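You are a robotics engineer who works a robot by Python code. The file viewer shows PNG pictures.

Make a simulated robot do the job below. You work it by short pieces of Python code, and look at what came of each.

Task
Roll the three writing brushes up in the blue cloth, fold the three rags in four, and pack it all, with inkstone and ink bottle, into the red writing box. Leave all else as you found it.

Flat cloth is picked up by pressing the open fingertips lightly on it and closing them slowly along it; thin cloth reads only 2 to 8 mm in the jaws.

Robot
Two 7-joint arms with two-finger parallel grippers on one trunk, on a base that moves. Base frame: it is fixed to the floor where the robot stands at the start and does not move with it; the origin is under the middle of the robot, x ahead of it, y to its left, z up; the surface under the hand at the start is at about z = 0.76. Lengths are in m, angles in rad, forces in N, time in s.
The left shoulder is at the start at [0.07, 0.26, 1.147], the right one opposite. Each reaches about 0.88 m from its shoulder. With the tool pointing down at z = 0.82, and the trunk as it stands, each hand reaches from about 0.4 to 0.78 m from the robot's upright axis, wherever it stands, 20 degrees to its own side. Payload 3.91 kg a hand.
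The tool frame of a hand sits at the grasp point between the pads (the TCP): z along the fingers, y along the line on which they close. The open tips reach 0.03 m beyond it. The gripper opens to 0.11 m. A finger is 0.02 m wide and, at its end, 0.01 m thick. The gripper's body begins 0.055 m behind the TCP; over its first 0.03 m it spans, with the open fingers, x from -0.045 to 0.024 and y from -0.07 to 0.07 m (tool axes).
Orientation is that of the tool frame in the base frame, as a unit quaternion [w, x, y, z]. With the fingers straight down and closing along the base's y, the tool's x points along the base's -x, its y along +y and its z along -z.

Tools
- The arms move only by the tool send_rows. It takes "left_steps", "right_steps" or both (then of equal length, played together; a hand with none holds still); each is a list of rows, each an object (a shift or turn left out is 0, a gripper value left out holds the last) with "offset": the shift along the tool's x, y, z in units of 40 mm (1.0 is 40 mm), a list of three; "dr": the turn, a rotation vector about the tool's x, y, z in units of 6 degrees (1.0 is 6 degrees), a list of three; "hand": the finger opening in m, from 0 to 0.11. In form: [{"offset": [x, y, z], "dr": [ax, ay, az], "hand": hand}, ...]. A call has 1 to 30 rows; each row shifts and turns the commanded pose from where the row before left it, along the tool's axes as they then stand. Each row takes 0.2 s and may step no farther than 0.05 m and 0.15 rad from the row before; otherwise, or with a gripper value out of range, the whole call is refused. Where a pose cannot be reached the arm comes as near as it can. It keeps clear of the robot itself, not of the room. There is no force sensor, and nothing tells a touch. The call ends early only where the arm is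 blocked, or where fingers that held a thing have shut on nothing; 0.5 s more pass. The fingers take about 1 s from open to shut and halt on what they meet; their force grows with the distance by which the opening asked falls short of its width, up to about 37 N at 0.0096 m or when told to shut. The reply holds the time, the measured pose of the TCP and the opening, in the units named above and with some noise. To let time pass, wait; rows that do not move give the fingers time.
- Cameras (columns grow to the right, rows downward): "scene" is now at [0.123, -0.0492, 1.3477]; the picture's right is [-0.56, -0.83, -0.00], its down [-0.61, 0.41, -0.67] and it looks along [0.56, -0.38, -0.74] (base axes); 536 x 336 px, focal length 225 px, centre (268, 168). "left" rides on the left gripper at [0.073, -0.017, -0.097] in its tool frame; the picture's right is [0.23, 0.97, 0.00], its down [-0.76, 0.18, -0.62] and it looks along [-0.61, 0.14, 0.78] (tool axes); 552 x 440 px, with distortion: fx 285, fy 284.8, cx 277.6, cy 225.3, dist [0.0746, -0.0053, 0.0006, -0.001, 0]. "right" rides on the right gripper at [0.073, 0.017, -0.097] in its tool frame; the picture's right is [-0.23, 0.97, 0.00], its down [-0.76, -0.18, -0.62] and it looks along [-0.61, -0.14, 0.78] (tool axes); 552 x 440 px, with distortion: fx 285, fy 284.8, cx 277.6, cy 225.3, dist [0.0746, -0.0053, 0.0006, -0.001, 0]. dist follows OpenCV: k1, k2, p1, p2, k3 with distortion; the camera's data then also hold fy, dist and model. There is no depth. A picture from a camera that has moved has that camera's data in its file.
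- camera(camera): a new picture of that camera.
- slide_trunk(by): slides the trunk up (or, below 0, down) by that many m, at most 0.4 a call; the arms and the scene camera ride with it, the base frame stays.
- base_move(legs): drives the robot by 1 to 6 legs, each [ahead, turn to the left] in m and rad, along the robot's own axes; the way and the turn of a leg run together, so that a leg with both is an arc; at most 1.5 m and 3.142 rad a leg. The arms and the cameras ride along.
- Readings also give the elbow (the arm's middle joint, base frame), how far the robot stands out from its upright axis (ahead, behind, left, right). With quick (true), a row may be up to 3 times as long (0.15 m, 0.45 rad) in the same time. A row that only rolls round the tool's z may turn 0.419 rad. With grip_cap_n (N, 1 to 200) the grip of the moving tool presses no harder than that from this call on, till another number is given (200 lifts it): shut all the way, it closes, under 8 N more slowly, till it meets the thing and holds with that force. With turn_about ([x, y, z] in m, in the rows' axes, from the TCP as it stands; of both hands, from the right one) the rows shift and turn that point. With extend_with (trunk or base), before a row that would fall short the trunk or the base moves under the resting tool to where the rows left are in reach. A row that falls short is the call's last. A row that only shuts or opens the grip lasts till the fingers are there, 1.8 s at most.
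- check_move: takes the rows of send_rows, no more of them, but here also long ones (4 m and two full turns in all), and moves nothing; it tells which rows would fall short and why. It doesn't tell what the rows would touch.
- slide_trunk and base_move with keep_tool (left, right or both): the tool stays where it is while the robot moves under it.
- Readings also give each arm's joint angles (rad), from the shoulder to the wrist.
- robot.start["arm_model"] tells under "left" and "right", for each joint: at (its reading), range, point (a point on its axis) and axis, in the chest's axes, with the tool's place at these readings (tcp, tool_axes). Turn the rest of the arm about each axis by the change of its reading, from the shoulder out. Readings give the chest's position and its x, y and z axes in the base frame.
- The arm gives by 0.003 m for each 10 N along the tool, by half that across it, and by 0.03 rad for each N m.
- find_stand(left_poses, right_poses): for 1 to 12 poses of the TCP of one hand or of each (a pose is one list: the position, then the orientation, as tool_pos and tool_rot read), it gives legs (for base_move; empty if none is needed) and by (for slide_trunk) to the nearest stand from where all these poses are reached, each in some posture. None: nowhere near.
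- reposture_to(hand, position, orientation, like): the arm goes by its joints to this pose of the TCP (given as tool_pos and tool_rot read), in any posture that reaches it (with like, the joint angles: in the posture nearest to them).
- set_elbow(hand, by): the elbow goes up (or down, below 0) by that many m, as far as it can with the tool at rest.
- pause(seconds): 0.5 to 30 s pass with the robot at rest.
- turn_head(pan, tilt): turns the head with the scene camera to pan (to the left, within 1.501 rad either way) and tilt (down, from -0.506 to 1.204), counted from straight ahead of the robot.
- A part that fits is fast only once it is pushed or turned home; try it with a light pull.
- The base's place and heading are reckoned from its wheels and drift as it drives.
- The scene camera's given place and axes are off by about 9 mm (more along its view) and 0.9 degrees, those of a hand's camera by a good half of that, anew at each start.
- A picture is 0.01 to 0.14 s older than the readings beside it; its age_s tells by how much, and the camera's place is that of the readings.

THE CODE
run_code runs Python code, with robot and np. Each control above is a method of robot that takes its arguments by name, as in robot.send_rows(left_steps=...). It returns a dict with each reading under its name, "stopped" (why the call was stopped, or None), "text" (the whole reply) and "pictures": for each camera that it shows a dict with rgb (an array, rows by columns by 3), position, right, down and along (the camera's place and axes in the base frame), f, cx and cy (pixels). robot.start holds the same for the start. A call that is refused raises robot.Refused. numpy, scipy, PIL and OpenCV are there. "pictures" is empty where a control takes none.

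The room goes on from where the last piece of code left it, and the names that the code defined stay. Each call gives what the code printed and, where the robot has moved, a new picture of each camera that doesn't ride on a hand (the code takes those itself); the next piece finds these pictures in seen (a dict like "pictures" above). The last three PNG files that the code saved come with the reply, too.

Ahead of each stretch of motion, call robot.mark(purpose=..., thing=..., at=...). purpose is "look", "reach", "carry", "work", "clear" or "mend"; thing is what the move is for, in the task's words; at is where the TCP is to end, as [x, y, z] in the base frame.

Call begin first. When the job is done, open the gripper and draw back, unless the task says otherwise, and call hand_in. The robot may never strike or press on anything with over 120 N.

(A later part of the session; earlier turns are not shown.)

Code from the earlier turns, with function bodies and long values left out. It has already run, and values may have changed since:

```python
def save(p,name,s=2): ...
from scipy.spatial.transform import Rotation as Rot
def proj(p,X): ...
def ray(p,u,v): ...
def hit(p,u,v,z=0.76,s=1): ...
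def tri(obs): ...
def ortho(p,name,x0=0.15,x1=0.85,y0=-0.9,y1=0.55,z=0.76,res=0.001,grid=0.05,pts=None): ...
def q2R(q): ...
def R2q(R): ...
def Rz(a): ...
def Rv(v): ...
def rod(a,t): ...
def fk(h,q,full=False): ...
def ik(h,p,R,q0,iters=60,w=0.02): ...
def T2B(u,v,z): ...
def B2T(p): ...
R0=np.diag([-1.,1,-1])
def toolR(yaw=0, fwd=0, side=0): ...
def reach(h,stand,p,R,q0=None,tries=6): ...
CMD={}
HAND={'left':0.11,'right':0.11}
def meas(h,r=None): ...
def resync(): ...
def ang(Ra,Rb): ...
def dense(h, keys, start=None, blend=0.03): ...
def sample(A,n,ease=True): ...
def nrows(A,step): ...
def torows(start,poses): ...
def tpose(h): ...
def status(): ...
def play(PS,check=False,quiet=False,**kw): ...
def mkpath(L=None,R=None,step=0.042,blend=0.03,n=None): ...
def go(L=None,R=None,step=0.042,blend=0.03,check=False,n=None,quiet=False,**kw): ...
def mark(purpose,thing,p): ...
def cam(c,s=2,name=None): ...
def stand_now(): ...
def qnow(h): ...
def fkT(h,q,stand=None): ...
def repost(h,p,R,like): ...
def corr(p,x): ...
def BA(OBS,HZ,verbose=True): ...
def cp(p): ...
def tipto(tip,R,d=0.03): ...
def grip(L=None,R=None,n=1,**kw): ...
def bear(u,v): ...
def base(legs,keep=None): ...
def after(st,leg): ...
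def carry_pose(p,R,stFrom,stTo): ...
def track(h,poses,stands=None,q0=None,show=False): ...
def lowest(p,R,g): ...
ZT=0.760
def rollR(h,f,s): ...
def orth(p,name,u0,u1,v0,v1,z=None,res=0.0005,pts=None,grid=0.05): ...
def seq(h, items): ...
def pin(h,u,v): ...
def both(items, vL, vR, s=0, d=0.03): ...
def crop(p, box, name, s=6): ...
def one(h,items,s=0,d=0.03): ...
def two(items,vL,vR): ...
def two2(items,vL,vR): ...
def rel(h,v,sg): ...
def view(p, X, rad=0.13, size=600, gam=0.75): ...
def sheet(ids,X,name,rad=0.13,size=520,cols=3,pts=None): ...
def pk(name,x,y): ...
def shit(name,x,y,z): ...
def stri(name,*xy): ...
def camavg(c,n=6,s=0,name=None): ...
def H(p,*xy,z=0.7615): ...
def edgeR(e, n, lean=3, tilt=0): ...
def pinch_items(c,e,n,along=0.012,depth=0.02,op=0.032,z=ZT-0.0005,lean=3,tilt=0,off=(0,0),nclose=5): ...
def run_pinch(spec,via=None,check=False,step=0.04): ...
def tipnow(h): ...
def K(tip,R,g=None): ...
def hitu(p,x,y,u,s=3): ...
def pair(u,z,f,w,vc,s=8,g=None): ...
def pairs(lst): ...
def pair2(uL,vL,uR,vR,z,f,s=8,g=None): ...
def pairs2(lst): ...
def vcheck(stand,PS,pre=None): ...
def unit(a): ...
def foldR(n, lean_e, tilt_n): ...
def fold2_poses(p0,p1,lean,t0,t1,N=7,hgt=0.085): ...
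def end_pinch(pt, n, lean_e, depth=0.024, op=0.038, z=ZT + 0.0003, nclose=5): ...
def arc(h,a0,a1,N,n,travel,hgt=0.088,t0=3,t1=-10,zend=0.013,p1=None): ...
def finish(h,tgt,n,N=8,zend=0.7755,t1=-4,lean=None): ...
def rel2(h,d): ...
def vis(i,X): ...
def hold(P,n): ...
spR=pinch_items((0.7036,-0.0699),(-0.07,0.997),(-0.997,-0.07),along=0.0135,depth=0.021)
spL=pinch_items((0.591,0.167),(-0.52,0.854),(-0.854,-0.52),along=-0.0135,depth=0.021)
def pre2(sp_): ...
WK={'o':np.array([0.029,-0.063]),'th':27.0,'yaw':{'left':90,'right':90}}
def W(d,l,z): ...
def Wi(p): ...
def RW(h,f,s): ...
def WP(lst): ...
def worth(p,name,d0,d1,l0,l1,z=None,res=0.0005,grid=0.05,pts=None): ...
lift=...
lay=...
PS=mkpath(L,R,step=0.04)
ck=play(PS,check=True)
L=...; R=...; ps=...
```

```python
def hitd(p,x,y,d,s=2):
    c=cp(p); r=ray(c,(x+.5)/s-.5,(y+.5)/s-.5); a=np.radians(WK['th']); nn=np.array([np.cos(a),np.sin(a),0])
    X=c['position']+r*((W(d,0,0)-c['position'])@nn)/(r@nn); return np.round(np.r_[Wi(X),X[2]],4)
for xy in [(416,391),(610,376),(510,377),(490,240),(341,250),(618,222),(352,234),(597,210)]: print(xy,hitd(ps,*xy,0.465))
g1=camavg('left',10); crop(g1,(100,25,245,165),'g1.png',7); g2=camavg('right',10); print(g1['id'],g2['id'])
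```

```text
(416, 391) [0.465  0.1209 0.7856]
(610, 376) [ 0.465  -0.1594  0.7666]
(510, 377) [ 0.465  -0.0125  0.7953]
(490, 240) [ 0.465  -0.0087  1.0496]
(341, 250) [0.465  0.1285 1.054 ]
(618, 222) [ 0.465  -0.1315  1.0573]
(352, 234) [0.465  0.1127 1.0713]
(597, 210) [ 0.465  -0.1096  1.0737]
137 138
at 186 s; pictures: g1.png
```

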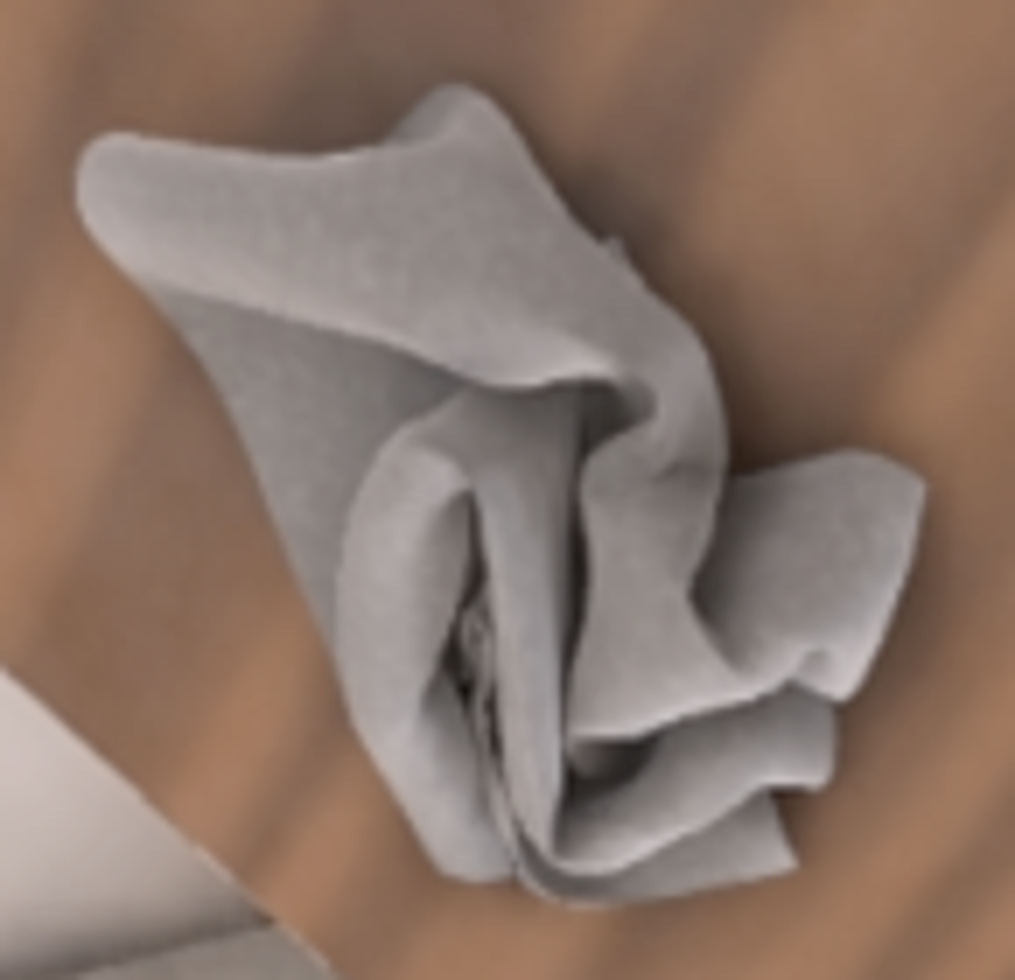

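```python
lc=0.012
lay=[(0.455,lc,1.01,0.243,20,10),(0.497,lc,0.988,0.243,24,8),(0.547,lc,0.948,0.243,28,8),(0.62,lc,0.88,0.243,30,8)]
L,R=WP(lay); mark('work','tan rag',R[-1][0])
ck=go(L,R,step=0.017,blend=0.015,check=True)
if 'every row' in ck['text']: go(L,R,step=0.017,blend=0.015)
ps=camavg('scene',8,2); worth(ps,'o_s.png',0.38,0.72,-0.2,0.22,res=0.0004); pl=cam('left',2)
```

```text
18 rows: every row is in reach
left [0.5059 0.3348 0.9048] err [ 0.2  0.4 -0.9] ang 0.002 gap 0.0017 q [1.838, 0.59, -2.005, 1.976, -1.023, -0.41, -1.73] elb [0.25 0.49 1.22]
right [0.62   0.1103 0.9055] err [ 0.2 -0.1 -0.2] ang 0.004 gap 0.0017 q [1.787, 0.195, -1.944, 1.663, -0.953, -0.293, 1.276] elb [ 0.55 -0.2   1.21]
t 190.1 stopped None
at 190 s; pictures: scene, scene.png, o_s.png, left.png
```

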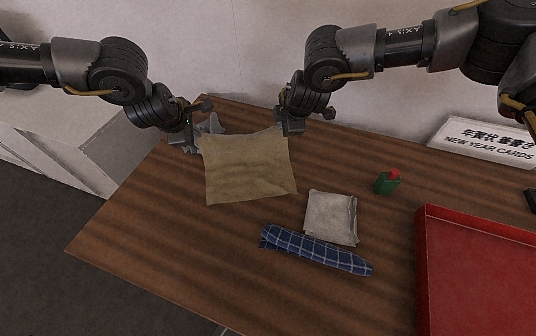

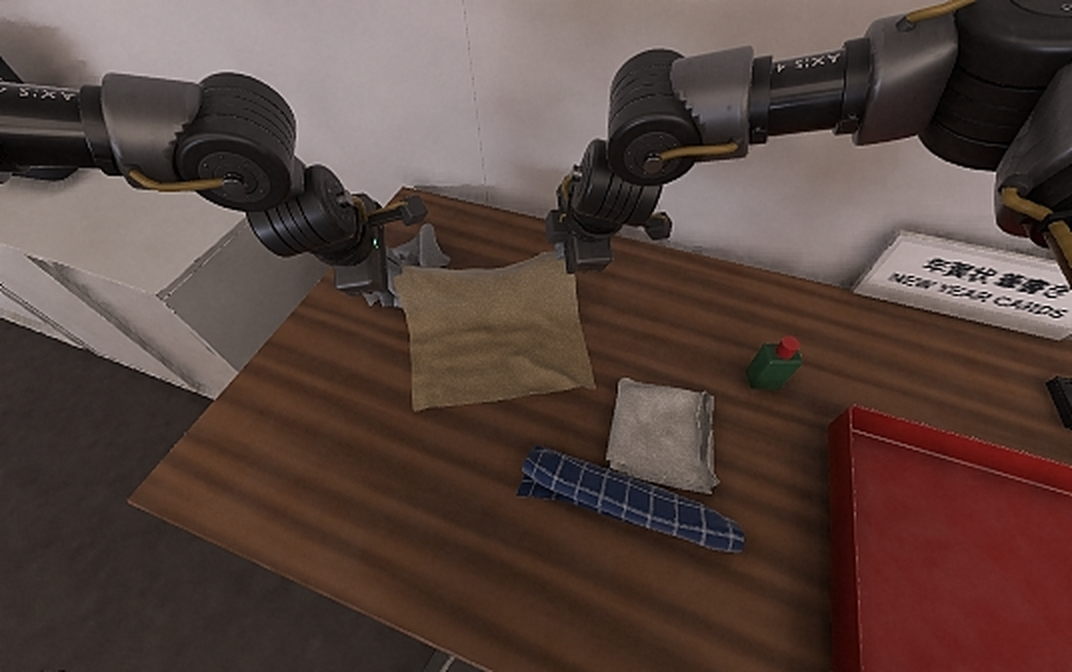

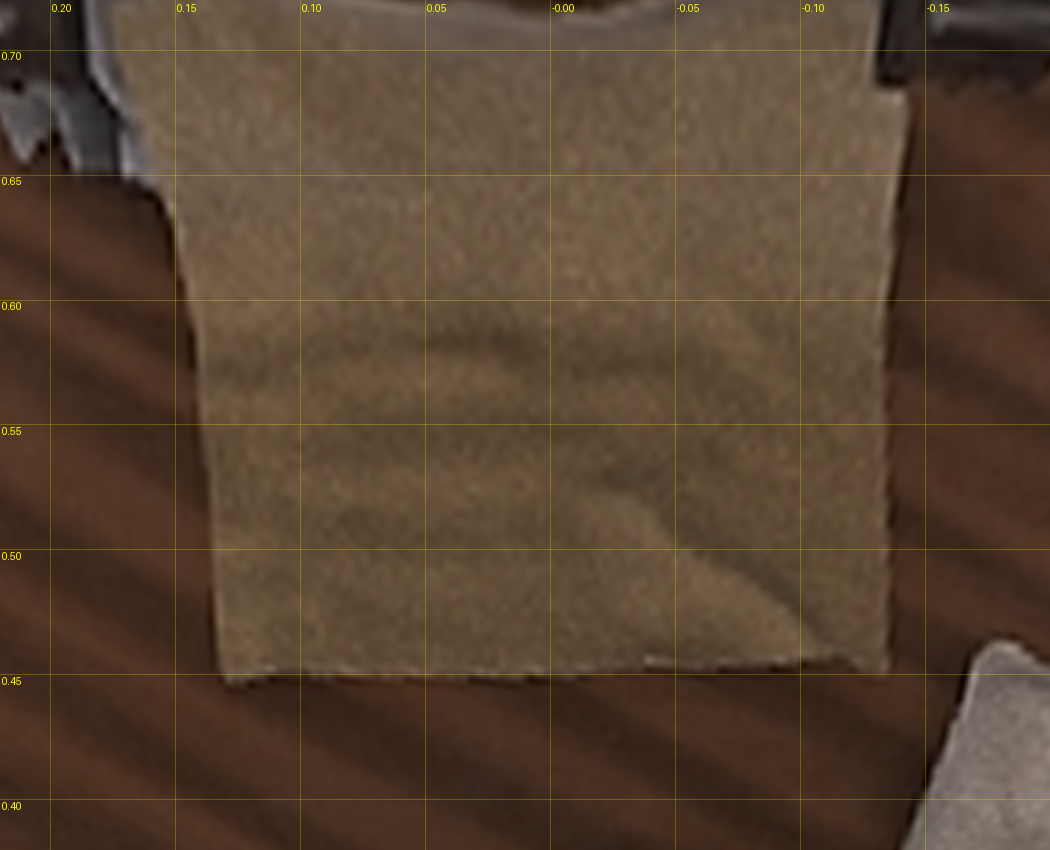

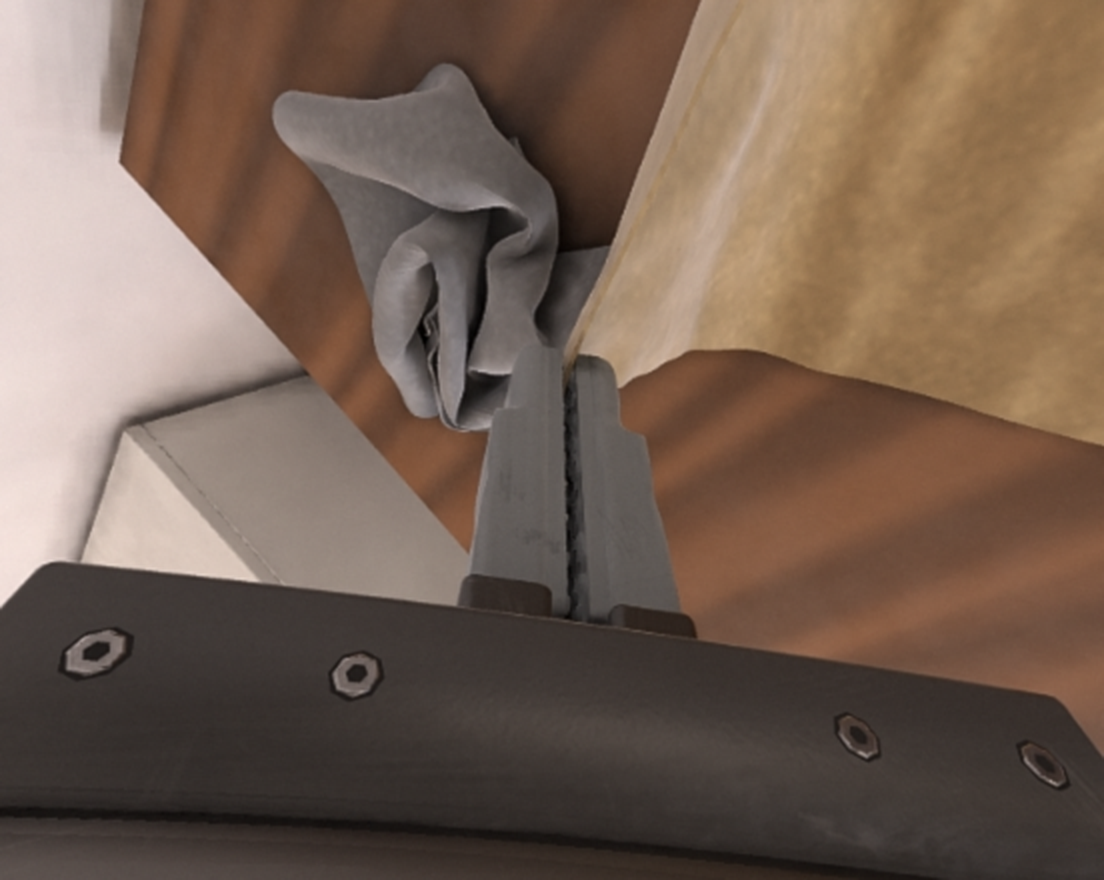

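```python
g3=camavg('left',8); print(g3['id'])
lc=0.0
fb=[(0.575,0.006,0.877,0.244,32,8),(0.522,0.002,0.852,0.245,34,8),(0.487,lc,0.815,0.246,35,8),(0.474,lc,0.795,0.246,35,8)]
L,R=WP(fb); mark('work','tan rag',tipto(W(0.461,-0.123,0.777),RW('right',35,8)))
ck=go(L,R,step=0.018,blend=0.015,check=True)
if 'every row' in ck['text']: go(L,R,step=0.018,blend=0.015)
ps=camavg('scene',8); worth(ps,'o_s.png',0.38,0.66,-0.2,0.2,res=0.0004); pl=camavg('left',2,2); pr=camavg('right',2,2)
```

```text
141
12 rows: every row is in reach
left [0.3782 0.2579 0.8189] err [-0.2  0.2 -0.4] ang 0.003 gap 0.0017 q [1.723, 0.22, -2.335, 2.412, -1.258, -0.981, -0.84] elb [0.34 0.39 1.18]
right [0.4937 0.0314 0.8196] err [-0.2  0.3  0.3] ang 0.005 gap 0.0017 q [1.655, 0.169, -2.107, 2.178, -1.077, -0.846, 1.754] elb [ 0.55 -0.19  1.16]
t 193.0 stopped None
at 193 s; pictures: scene, o_s.png, left.png, right.png
```

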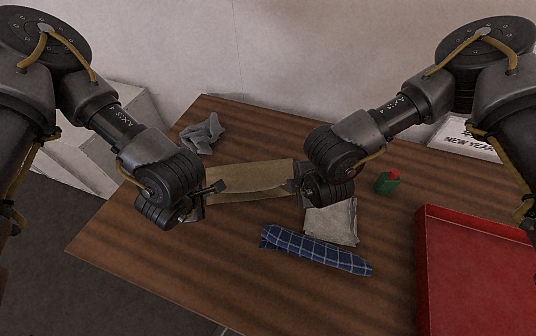

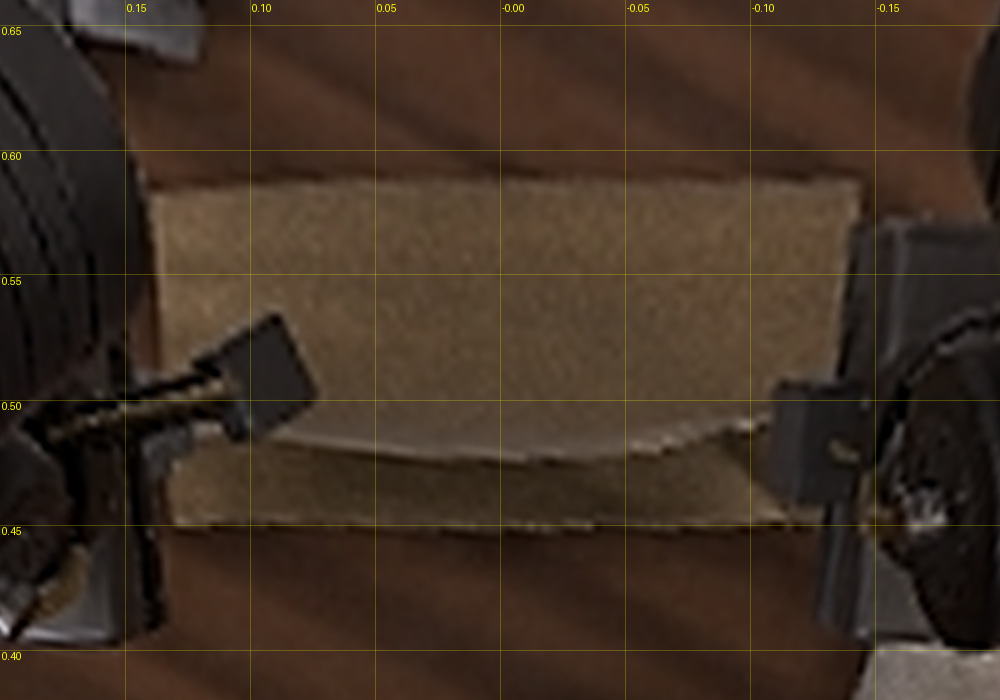

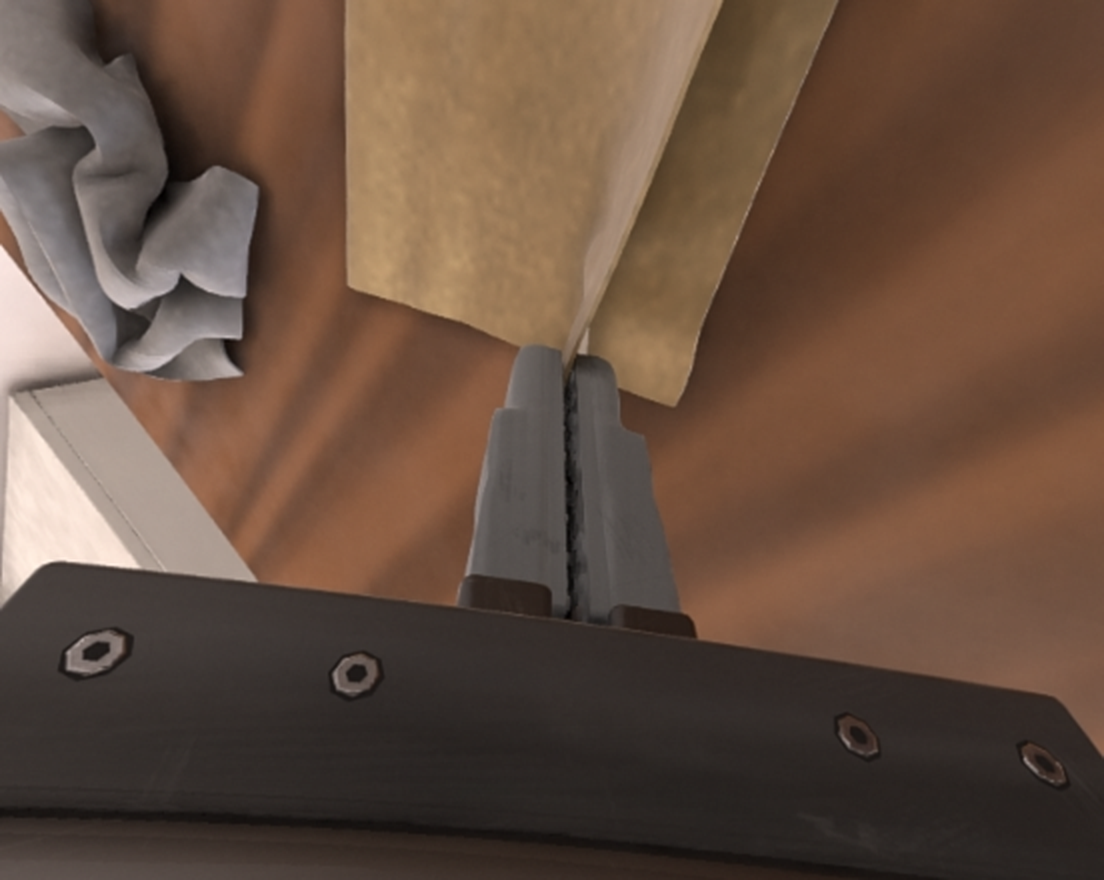

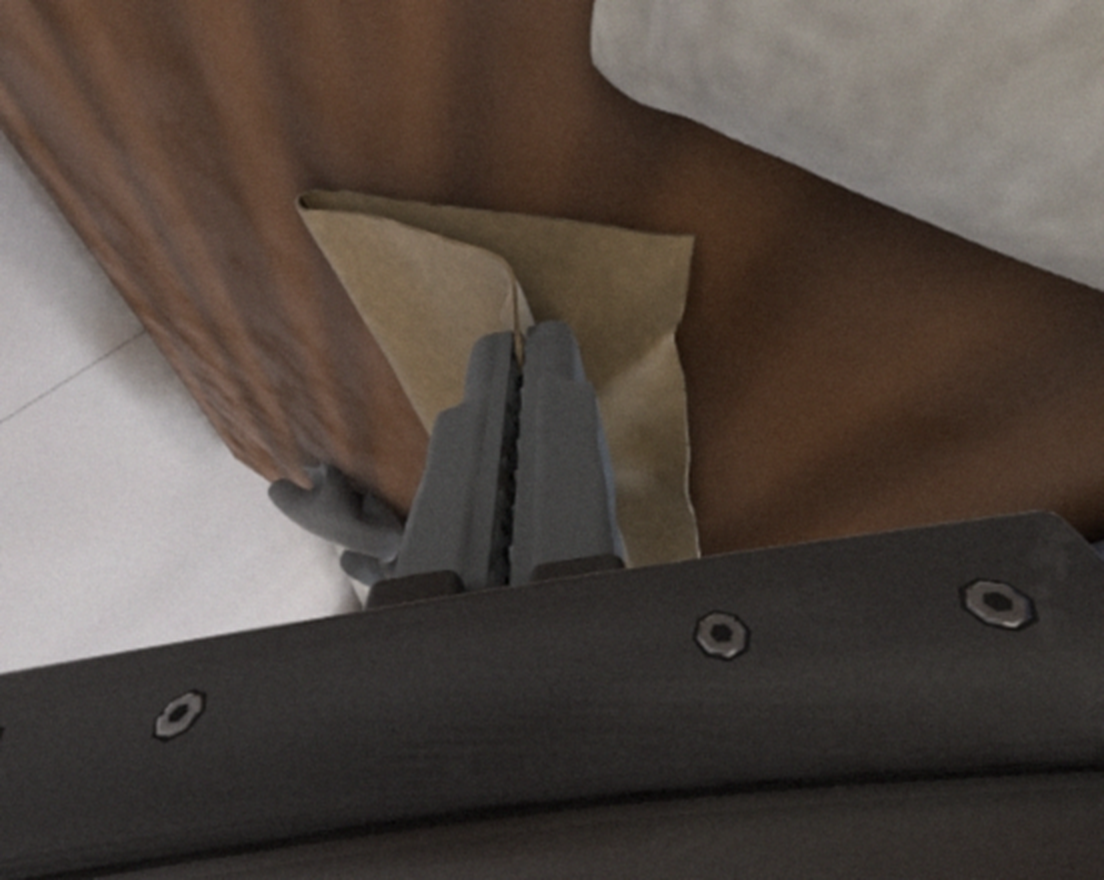

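```python
g4=camavg('left',8); print(g4['id'])
def HW(p,*xy,z=0.7615): return [np.round(Wi(hit(cp(p),x,y,z,2)),4).tolist() for x,y in xy]
print('L',HW(pl,(675,406),(620,388)),HW(pl,(348,286),z=0.765))
print('R',HW(pr,(694,236),(500,211)),HW(pr,(298,200),z=0.765))
print(Wi(tipnow('left')),Wi(tipnow('right')))
```

```text
145
L [[0.4529, 0.127], [0.4705, 0.1291]] [[0.584, 0.1371]]
R [[0.4457, -0.141], [0.5006, -0.1431]] [[0.5859, -0.1417]]
[0.474 0.123] [ 0.474 -0.123]
at 193 s; pictures: none, as the robot has not moved
```

```python
PS={}
for h,d,l in(('left',0.465,0.1175),('right',0.4625,-0.1275)):
    Rr=RW(h,35,8); p=tipto(W(d,l,0.777),Rr); f3=W(1,0,0)-W(0,0,0)
    PS[h]=seq(h,[(p,Rr,0.0,3),(p,Rr,0.022,2),(p+[0,0,0.004]-f3*0.001,Rr,0.03,1),(p+[0,0,0.016]-f3*0.005,Rr,0.032,1),(p+[0,0,0.04]-f3*0.008,Rr,0.032,1),(p+[0,0,0.06]-f3*0.004,Rr,0.032,1)])
ck=play(PS,check=True)
if 'every row' in ck['text']: play(PS)
ps=camavg('scene',8); worth(ps,'o_s.png',0.38,0.66,-0.2,0.2,res=0.0004); pl=camavg('left',2,2); pr=camavg('right',2,2)
```

```text
9 rows: every row is in reach
left [0.3709 0.2473 0.8603] err [ 1.5  0.3 -1. ] ang 0.003 gap 0.0304 q [1.988, -0.021, -2.566, 2.508, -0.951, -0.941, -0.723] elb [0.35 0.3  1.27]
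right [0.482  0.0198 0.8615] err [-0.1 -0.3  0.2] ang 0.003 gap 0.0327 q [1.772, 0.145, -2.086, 2.307, -1.175, -0.782, 1.944] elb [ 0.54 -0.18  1.21]
t 196.4 stopped None
at 196 s; pictures: scene, o_s.png, left.png, right.png
```

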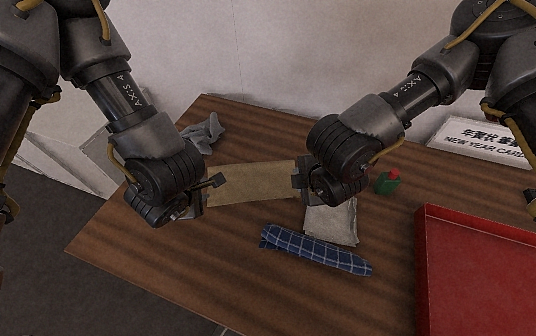

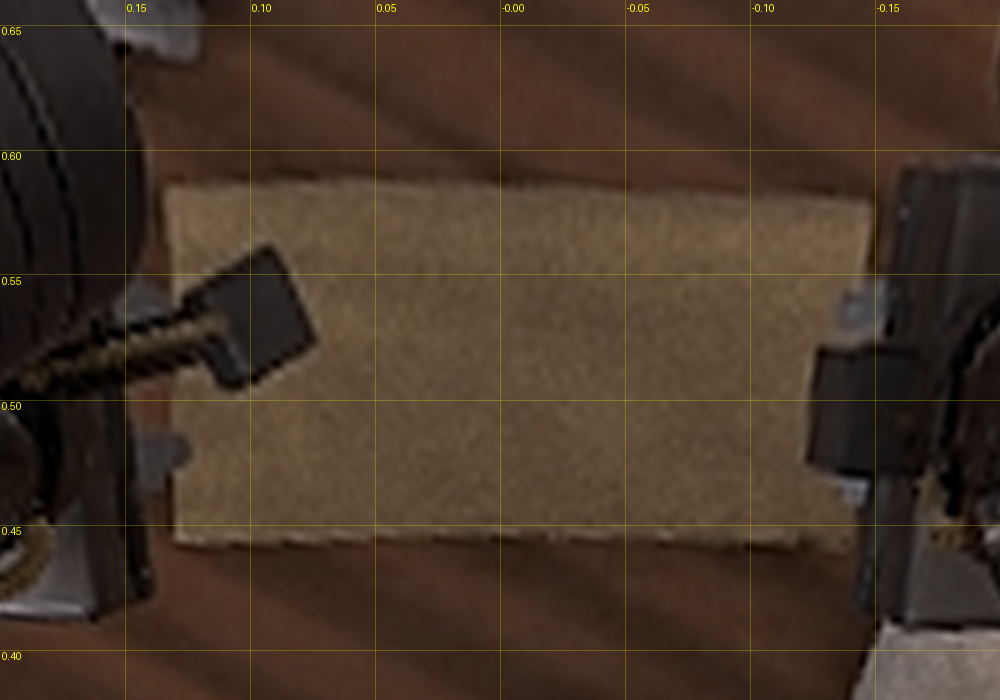

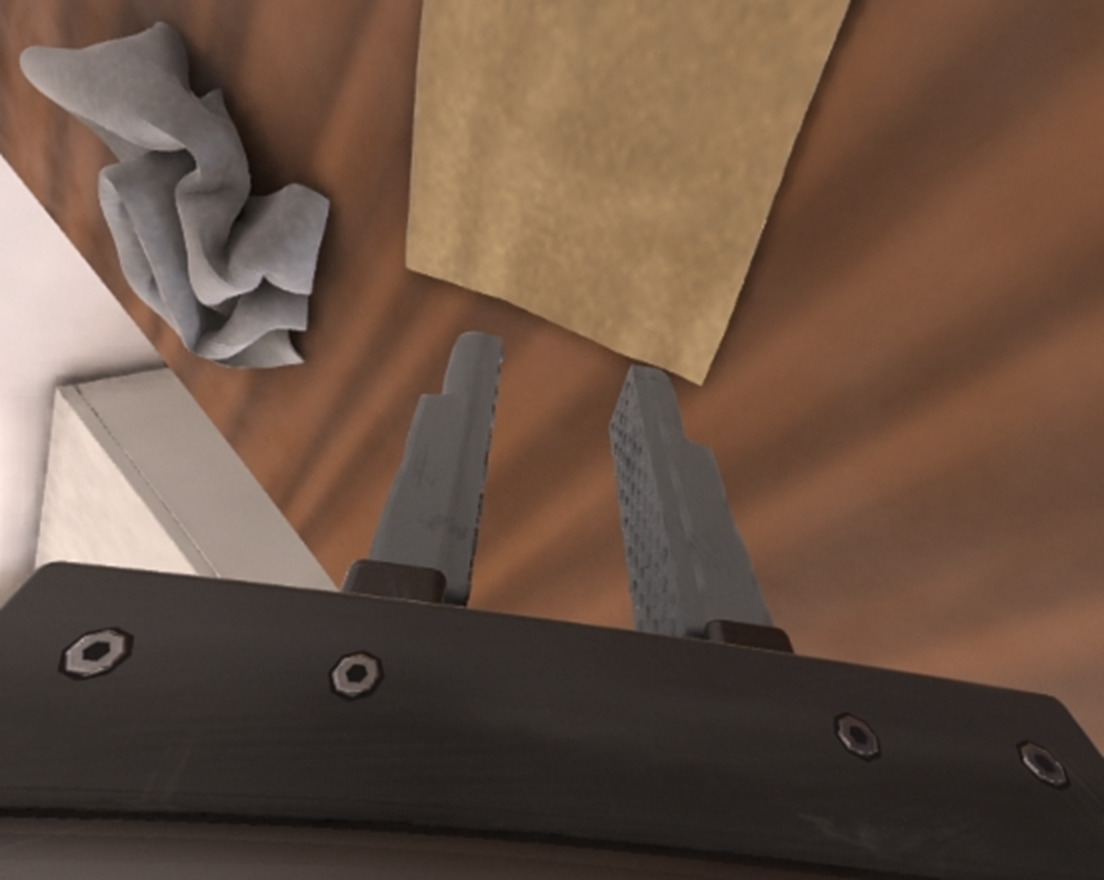

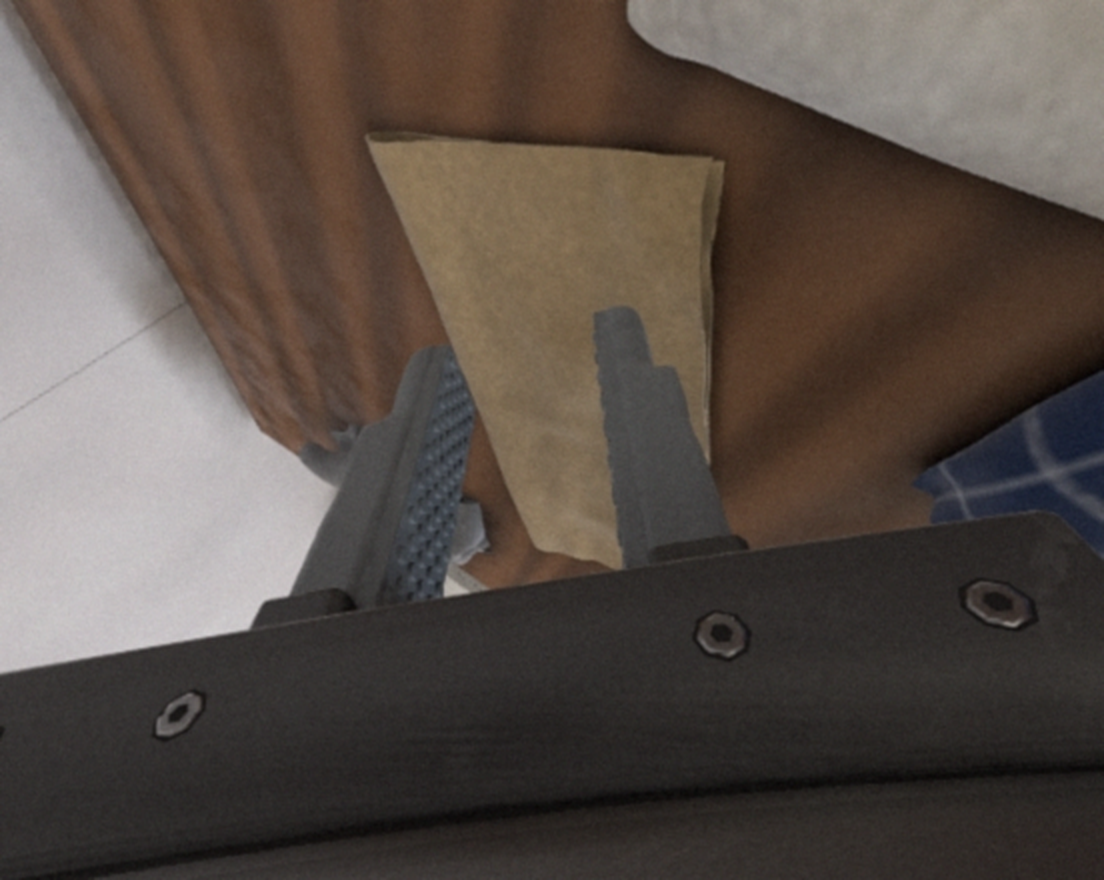

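```python
g5=camavg('left',8); print(g5['id'])
print('L',HW(pl,(702,386),(510,301),z=0.763),HW(pl,(407,268),z=0.765))
print('R',HW(pr,(724,161),(713,156),z=0.763),HW(pr,(366,136),z=0.765))
def Wd(x,y): return (W(x,y,0)-W(0,0,0))[:2]
nn=Wd(0,-1)
LEAN={'left':22,'right':-12}
ep={'left':W(0.474,0.13,0)[:2],'right':W(0.559,0.134,0)[:2]}
spec={h:end_pinch(ep[h],nn,LEAN[h],depth=0.026,op=0.04) for h in ep}
F0={h:spec[h][1][3][0]+0.03*spec[h][1][3][1][:,2] for h in ep}
st=stand_now()
for hd in (24,28,32,36,40,44):
    s2=(st[0],st[1],hd,st[3]); out=[]
    for h in ep:
        poses=[spec[h][0],spec[h][1][2][:3]]+arc(h,0,180,8,nn,0.225)
        q0={'left':[1.7,0.2,-1.95,1.9,-1.1,0,0],'right':[1.6,0.1,-1.95,1.4,-1.2,0,0]}[h]
        tr=track(h,[poses[0]]*3+poses,stands=s2,q0=q0)[3:]
        out.append(' '.join('%d/%.2f'%(x[1]*1000+x[2]*300,x[3]) for x in tr))
    print(hd,'L',out[0]); print('   R',out[1])
```

```text
149
L [[0.4455, 0.1268], [0.5303, 0.1264]] [[0.5846, 0.1309]]
R [[0.4398, -0.1432], [0.4428, -0.1444]] [[0.577, -0.1495]]
24 L 0/0.28 0/0.29 0/0.25 0/0.25 0/0.25 0/0.25 0/0.13 0/0.03 21/0.03 31/0.03
   R 111/0.03 118/0.03 98/0.03 62/0.03 13/0.03 0/0.15 0/0.31 0/0.40 0/0.39 0/0.39
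28 L 0/0.29 0/0.31 0/0.27 0/0.26 0/0.25 0/0.21 0/0.07 14/0.03 44/0.03 54/0.03
   R 96/0.03 112/0.03 57/0.03 28/0.03 0/0.11 0/0.29 0/0.34 0/0.35 0/0.37 0/0.37
32 L 0/0.30 0/0.33 0/0.28 0/0.26 0/0.25 0/0.15 0/0.03 37/0.03 68/0.03 77/0.03
   R 57/0.03 69/0.03 25/0.03 0/0.07 0/0.25 0/0.31 0/0.33 0/0.35 0/0.36 0/0.37
36 L 0/0.32 0/0.34 0/0.28 0/0.27 0/0.24 0/0.09 15/0.03 61/0.03 92/0.03 100/0.03
   R 11/0.03 16/0.03 0/0.08 0/0.21 0/0.34 0/0.33 0/0.34 0/0.35 0/0.36 0/0.38
40 L 0/0.33 0/0.35 0/0.29 0/0.27 0/0.18 0/0.04 38/0.03 85/0.03 116/0.03 123/0.03
   R 0/0.11 0/0.09 0/0.23 0/0.25 0/0.27 0/0.30 0/0.32 0/0.34 0/0.35 0/0.37
44 L 0/0.33 0/0.36 0/0.29 0/0.25 0/0.12 7/0.03 62/0.03 110/0.03 140/0.03 146/0.03
   R 0/0.24 0/0.24 0/0.24 0/0.25 0/0.27 0/0.30 0/0.31 0/0.33 0/0.34 0/0.36
at 196 s; pictures: none, as the robot has not moved
```

```python
nn=unit(np.r_[Wd(0.03,1),0])[:2]
LEAN={'right':22,'left':-12}
ep={'right':W(0.469,-0.145,0)[:2],'left':W(0.554,-0.1485,0)[:2]}
spec={h:end_pinch(ep[h],nn,LEAN[h],depth=0.026,op=0.037) for h in ep}
F0={h:spec[h][1][3][0]+0.03*spec[h][1][3][1][:,2] for h in ep}
for hd in (10,13,16,33,36,39):
    s2=(st[0],st[1],hd,st[3]); out={}
    for h in ep:
        poses=[spec[h][0],spec[h][1][2][:3]]+arc(h,0,180,8,nn,0.228)
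        q0={'right':[1.7,0.2,-1.95,1.9,-1.1,0,0],'left':[1.6,0.1,-1.95,1.4,-1.2,0,0]}[h]
        tr=track(h,[poses[0]]*3+poses,stands=s2,q0=q0)[3:]
        out[h]=' '.join('%d/%.2f'%(x[1]*1000+x[2]*300,x[3]) for x in tr)
    print(hd,'L',out['left']); print('   R',out['right'])
s2=(st[0],st[1],12,st[3])
print(np.round(spec['left'][0][1],2),np.round(spec['right'][0][1],2))
```

```text
10 L 0/0.22 0/0.19 0/0.24 0/0.25 0/0.27 0/0.30 0/0.32 0/0.33 0/0.35 0/0.36
   R 0/0.33 0/0.35 0/0.29 0/0.27 0/0.15 0/0.03 52/0.03 100/0.03 130/0.03 137/0.03
13 L 0/0.10 0/0.07 0/0.21 0/0.25 0/0.27 0/0.30 0/0.32 0/0.34 0/0.35 0/0.37
   R 0/0.32 0/0.35 0/0.29 0/0.27 0/0.19 0/0.05 34/0.03 81/0.03 112/0.03 120/0.03
16 L 6/0.03 11/0.03 0/0.10 0/0.23 0/0.33 0/0.33 0/0.34 0/0.35 0/0.36 0/0.37
   R 0/0.32 0/0.34 0/0.29 0/0.27 0/0.24 0/0.09 16/0.03 63/0.03 94/0.03 103/0.03
33 L 138/0.03 141/0.03 116/0.03 88/0.03 51/0.03 5/0.03 0/0.17 0/0.29 0/0.36 0/0.37
   R 0/0.19 0/0.27 0/0.24 0/0.24 0/0.25 0/0.25 0/0.20 0/0.08 0/0.03 5/0.03
36 L 161/0.03 163/0.03 139/0.03 110/0.03 73/0.03 35/0.03 0/0.07 0/0.19 0/0.26 0/0.27
   R 0/0.14 0/0.22 0/0.19 0/0.20 0/0.24 0/0.24 0/0.24 0/0.13 0/0.05 0/0.03
39 L 185/0.03 189/0.03 162/0.03 133/0.03 95/0.03 56/0.03 17/0.03 0/0.09 0/0.15 0/0.16
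   R 0/0.09 0/0.17 0/0.14 0/0.14 0/0.21 0/0.24 0/0.24 0/0.17 0/0.10 0/0.07
[[ 0.88  0.43 -0.21]
 [ 0.43 -0.9  -0.04]
 [-0.21 -0.05 -0.98]] [[ 0.85  0.43  0.32]
 [ 0.38 -0.9   0.2 ]
 [ 0.37 -0.05 -0.93]]
at 196 s; pictures: none, as the robot has not moved
```

```python
st=stand_now(); leg=[0,np.radians(12-st[2])]; s2=after(st,leg)
tg={h:carry_pose(spec[h][0][0]+[0,0,0.012],spec[h][0][1],s2,st) for h in spec}
def mid(Ra,Rb,t): return Ra@Rv(Rot.from_matrix(Ra.T@Rb).as_rotvec()*t)
kL=[(W(0.55,0.09,0.875),mid(CMD['left'][1],tg['left'][1],0.5),0.037),(tg['left'][0]+np.r_[Wd(0.01,0.05),0.012],mid(CMD['left'][1],tg['left'][1],0.92),0.037),(tg['left'][0],tg['left'][1],0.037)]
kR=[(W(0.45,-0.125,0.86),mid(CMD['right'][1],tg['right'][1],0.7),0.037),(tg['right'][0],tg['right'][1],0.037)]
PS=mkpath(kL,kR,step=0.044)
ck=play(PS,check=True)
if 'every row' in ck['text']:
    mark('reach','tan rag',spec['right'][0][0]); play(PS); base([leg])
    ps=camavg('scene',4,2); pl=camavg('left',2,2); pr=camavg('right',2,2)
```

```text
15 rows: every row is in reach
left [0.5713 0.1372 0.8437] err [ 0.  -0.8  0.2] ang 0.005 gap 0.0366 q [1.689, -0.265, -2.227, 0.792, -1.253, 0.744, -0.267] elb [0.39 0.21 1.16]
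right [0.4846 0.0831 0.8438] err [-0.  -0.1  0.4] ang 0.004 gap 0.0356 q [1.792, 0.035, -2.044, 1.983, -1.045, -0.363, 0.11] elb [ 0.53 -0.15  1.21]
t 199.9 stopped None
left [0.5933 0.0661 0.8435] err [0. 0. 0.] ang 0.0 gap 0.0366 q [1.688, -0.26, -2.222, 0.794, -1.25, 0.74, -0.269] elb [0.42 0.16 1.16]
right [0.5004 0.0235 0.8433] err [0. 0. 0.] ang 0.0 gap 0.0356 q [1.791, 0.035, -2.044, 1.979, -1.045, -0.363, 0.106] elb [ 0.51 -0.21  1.21]
t 201.3 stopped None
stand [ 0.029 -0.064 12.315  1.14 ] [0.0185, -0.0667, 0.038] [0.7, 0.28, 0.33, 0.33]
at 201 s; pictures: scene, scene.png, left.png, right.png
```

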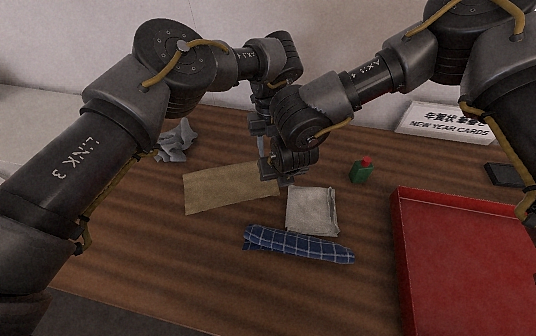

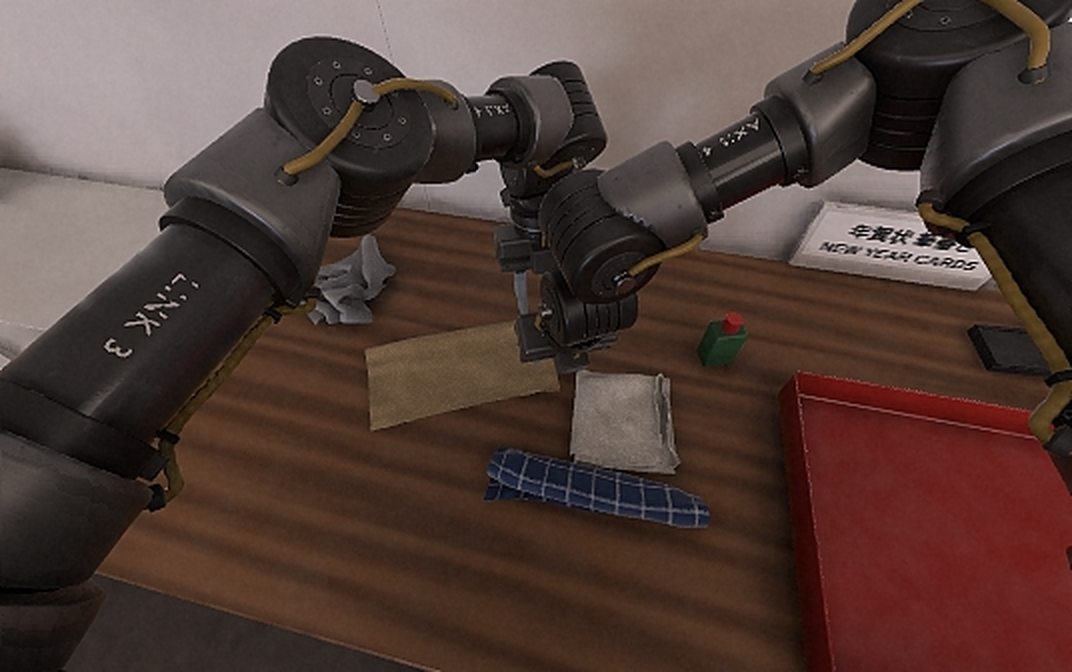

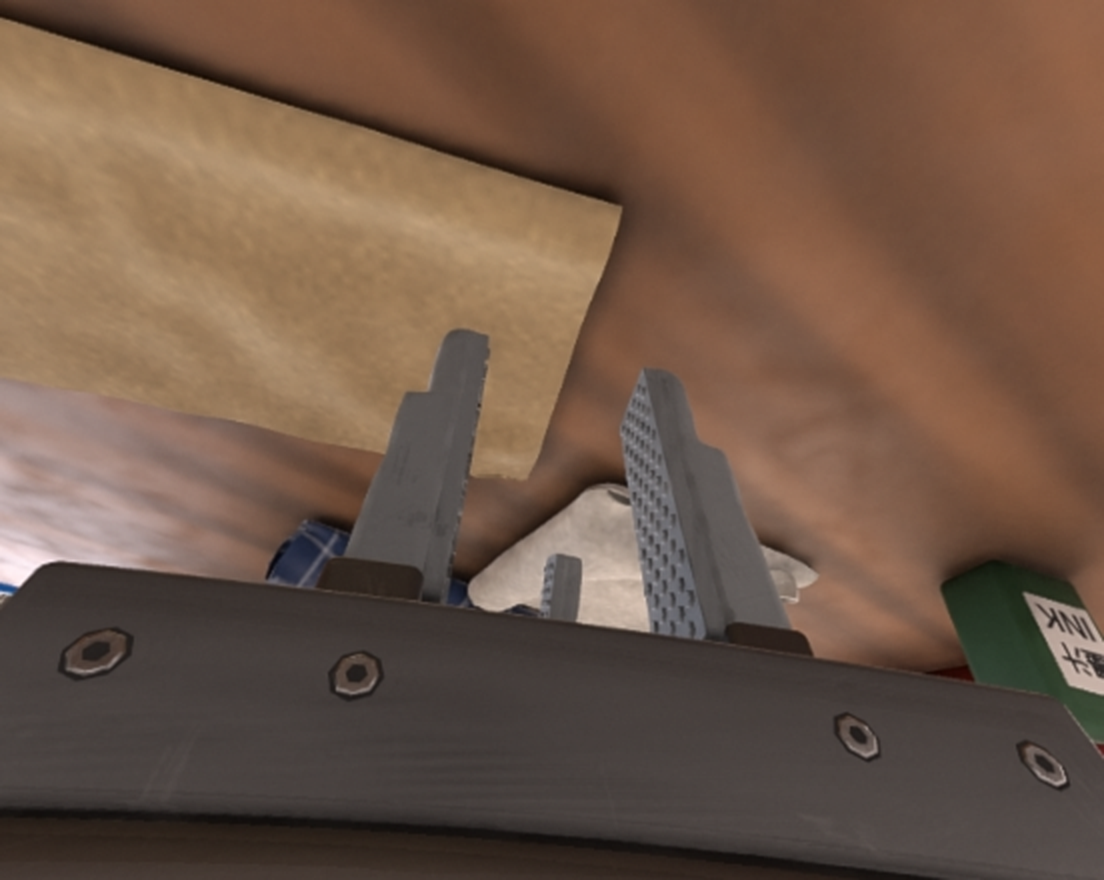

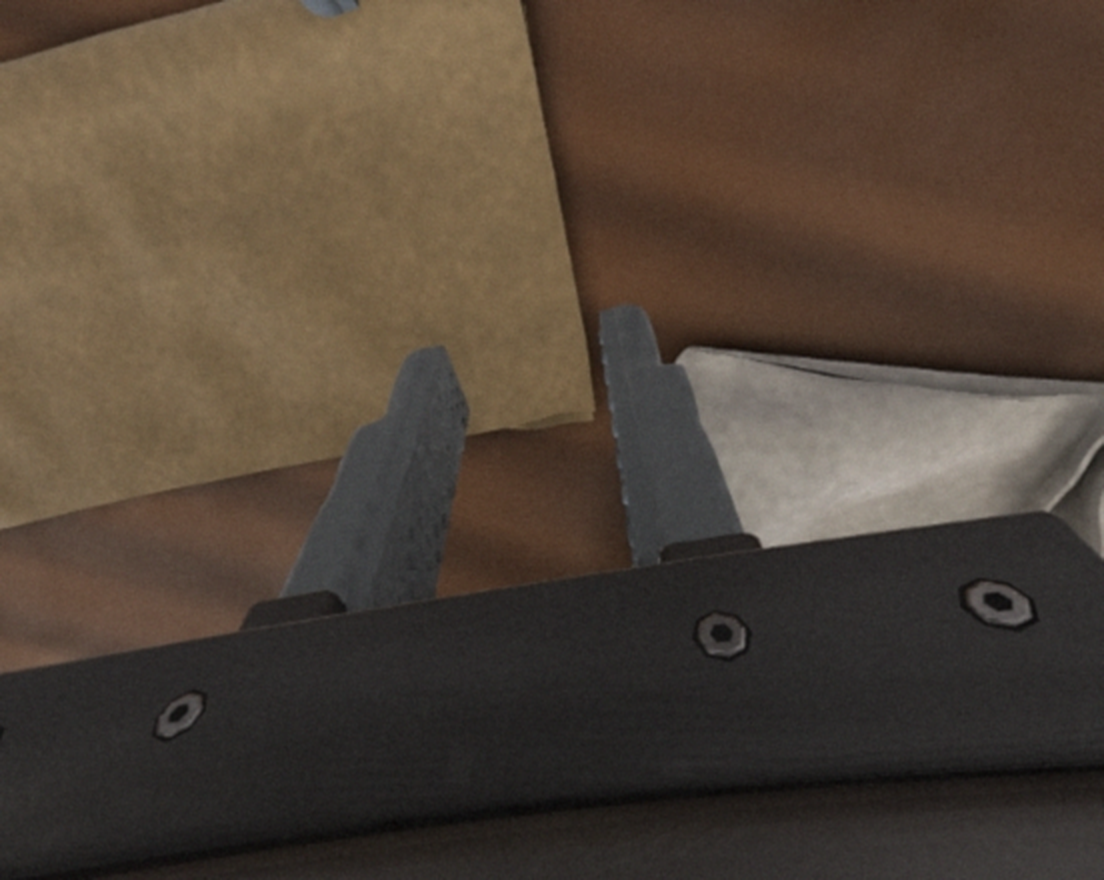

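```python
status(); print(np.round(stand_now(),3), HAND)
pl=camavg('left',2,2); pr=camavg('right',2,2)
print('L',HW(pl,(621,206),z=0.766),HW(pl,(593,296),(527,478),z=0.763))
print('R',HW(pr,(594,419),(560,200),(523,5),(470,434),z=0.763),HW(pr,(675,362),(690,348),z=0.768))
print(Wi(tipnow('left')),Wi(tipnow('right')))
```

```text
left [0.5933 0.0661 0.8435] err [0. 0. 0.] ang 0.0 gap 0.0366 q [1.688, -0.26, -2.222, 0.794, -1.25, 0.74, -0.269] elb [0.42 0.16 1.16]
right [0.5004 0.0235 0.8433] err [0. 0. 0.] ang 0.0 gap 0.0356 q [1.791, 0.035, -2.044, 1.979, -1.045, -0.363, 0.106] elb [ 0.51 -0.21  1.21]
t 201.3 stopped None
[ 0.029 -0.064 12.315  1.14 ] {'left': 0.037, 'right': 0.037}
L [[0.5814, -0.1478]] [[0.5502, -0.1478], [0.4491, -0.1426]]
R [[0.442, -0.143], [0.5106, -0.1475], [0.559, -0.1488], [0.4455, -0.099]] [[0.456, -0.1724], [0.4593, -0.1775]]
[ 0.5551221  -0.13947944] [ 0.47055041 -0.13566425]
at 201 s; pictures: left.png, right.png
```

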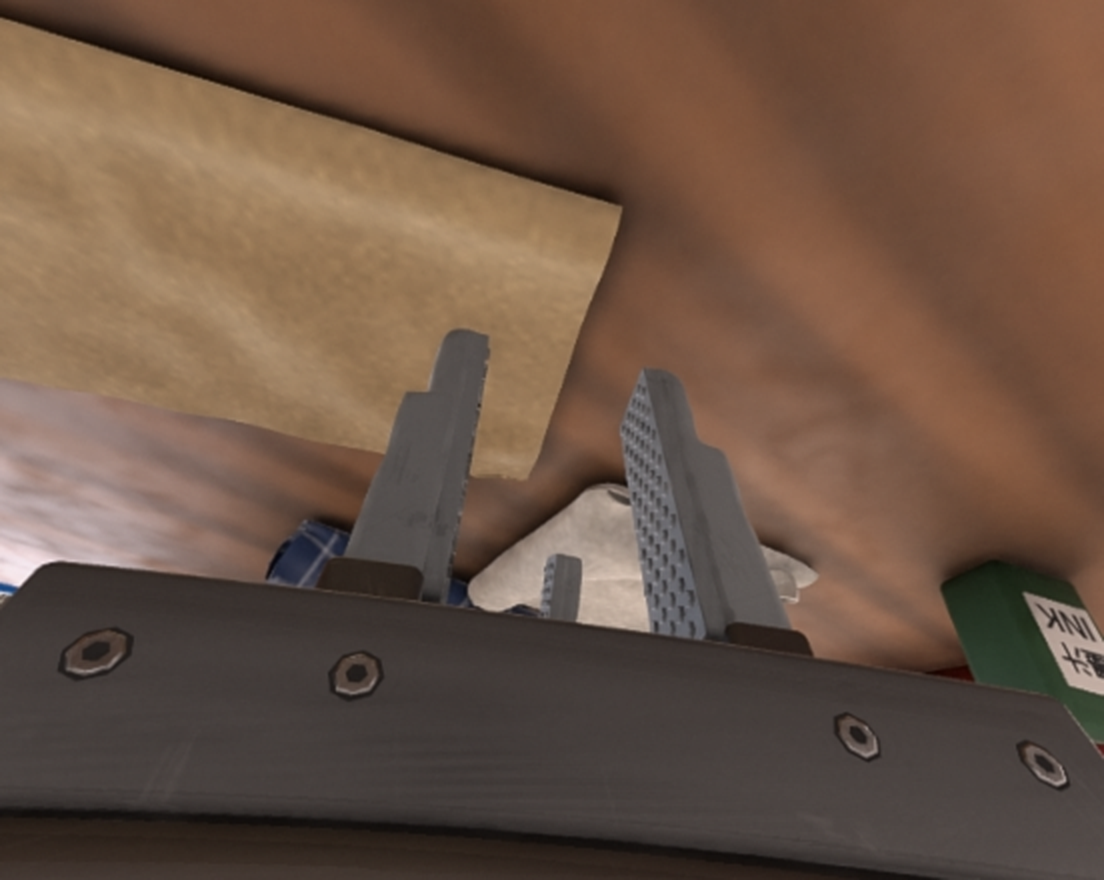

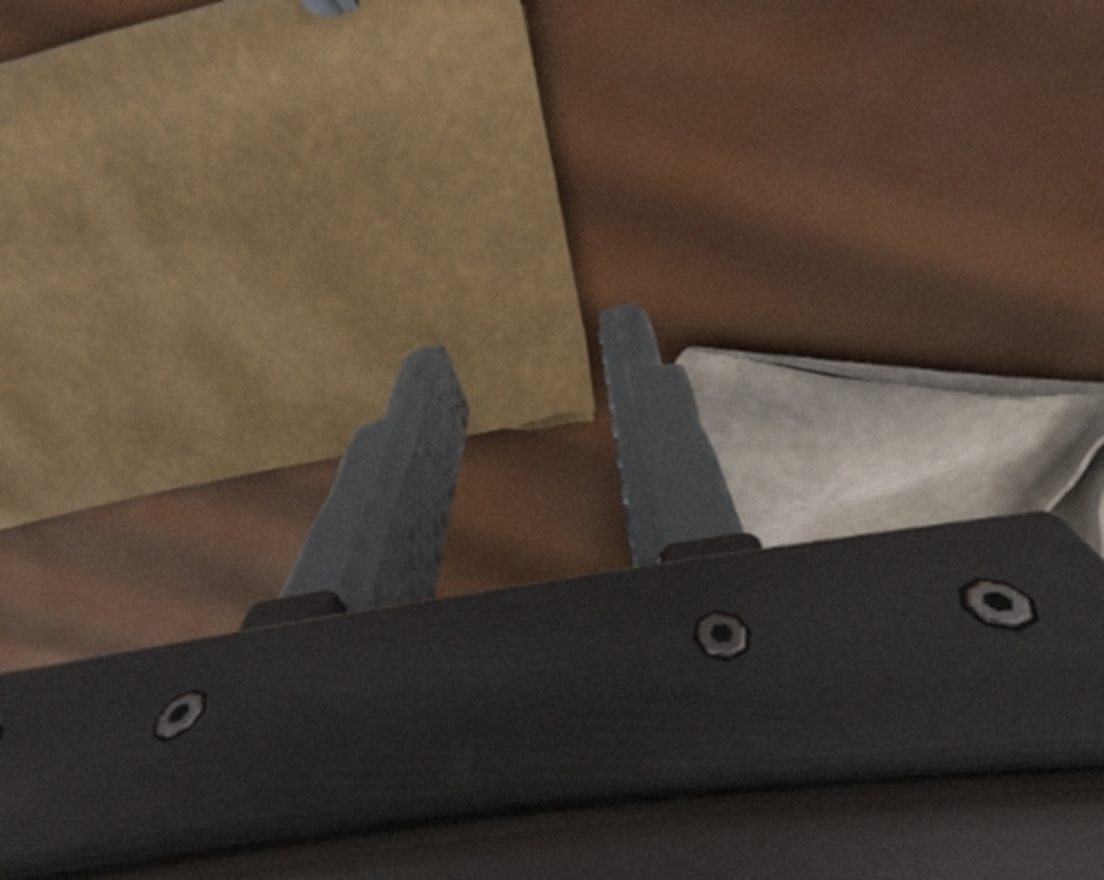

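```python
ep={'right':W(0.470,-0.145,0)[:2],'left':W(0.555,-0.148,0)[:2]}
spec={h:end_pinch(ep[h],nn,LEAN[h],depth=0.026,op=0.037) for h in ep}
F0={h:spec[h][1][3][0]+0.03*spec[h][1][3][1][:,2] for h in ep}
PS={h:seq(h,pre2(spec[h])) for h in spec}
ck=play(PS,check=True)
if 'every row' in ck['text']:
    mark('reach','tan rag',spec['right'][1][3][0]); play(PS)
    pl=cam('left',2); pr=cam('right',2)
```

```text
10 rows: every row is in reach
left [0.5862 0.0803 0.7928] err [-0.5  0.2  1.3] ang 0.004 gap 0.0076 q [1.587, -0.225, -2.227, 0.801, -1.187, 0.642, -0.258] elb [0.42 0.18 1.13]
right [0.4936 0.0374 0.7934] err [-0.2  0.6  2. ] ang 0.004 gap 0.0079 q [1.67, -0.023, -2.107, 1.88, -0.995, -0.447, 0.059] elb [ 0.51 -0.19  1.17]
t 208.6 stopped None
at 209 s; pictures: scene, left.png, right.png
```

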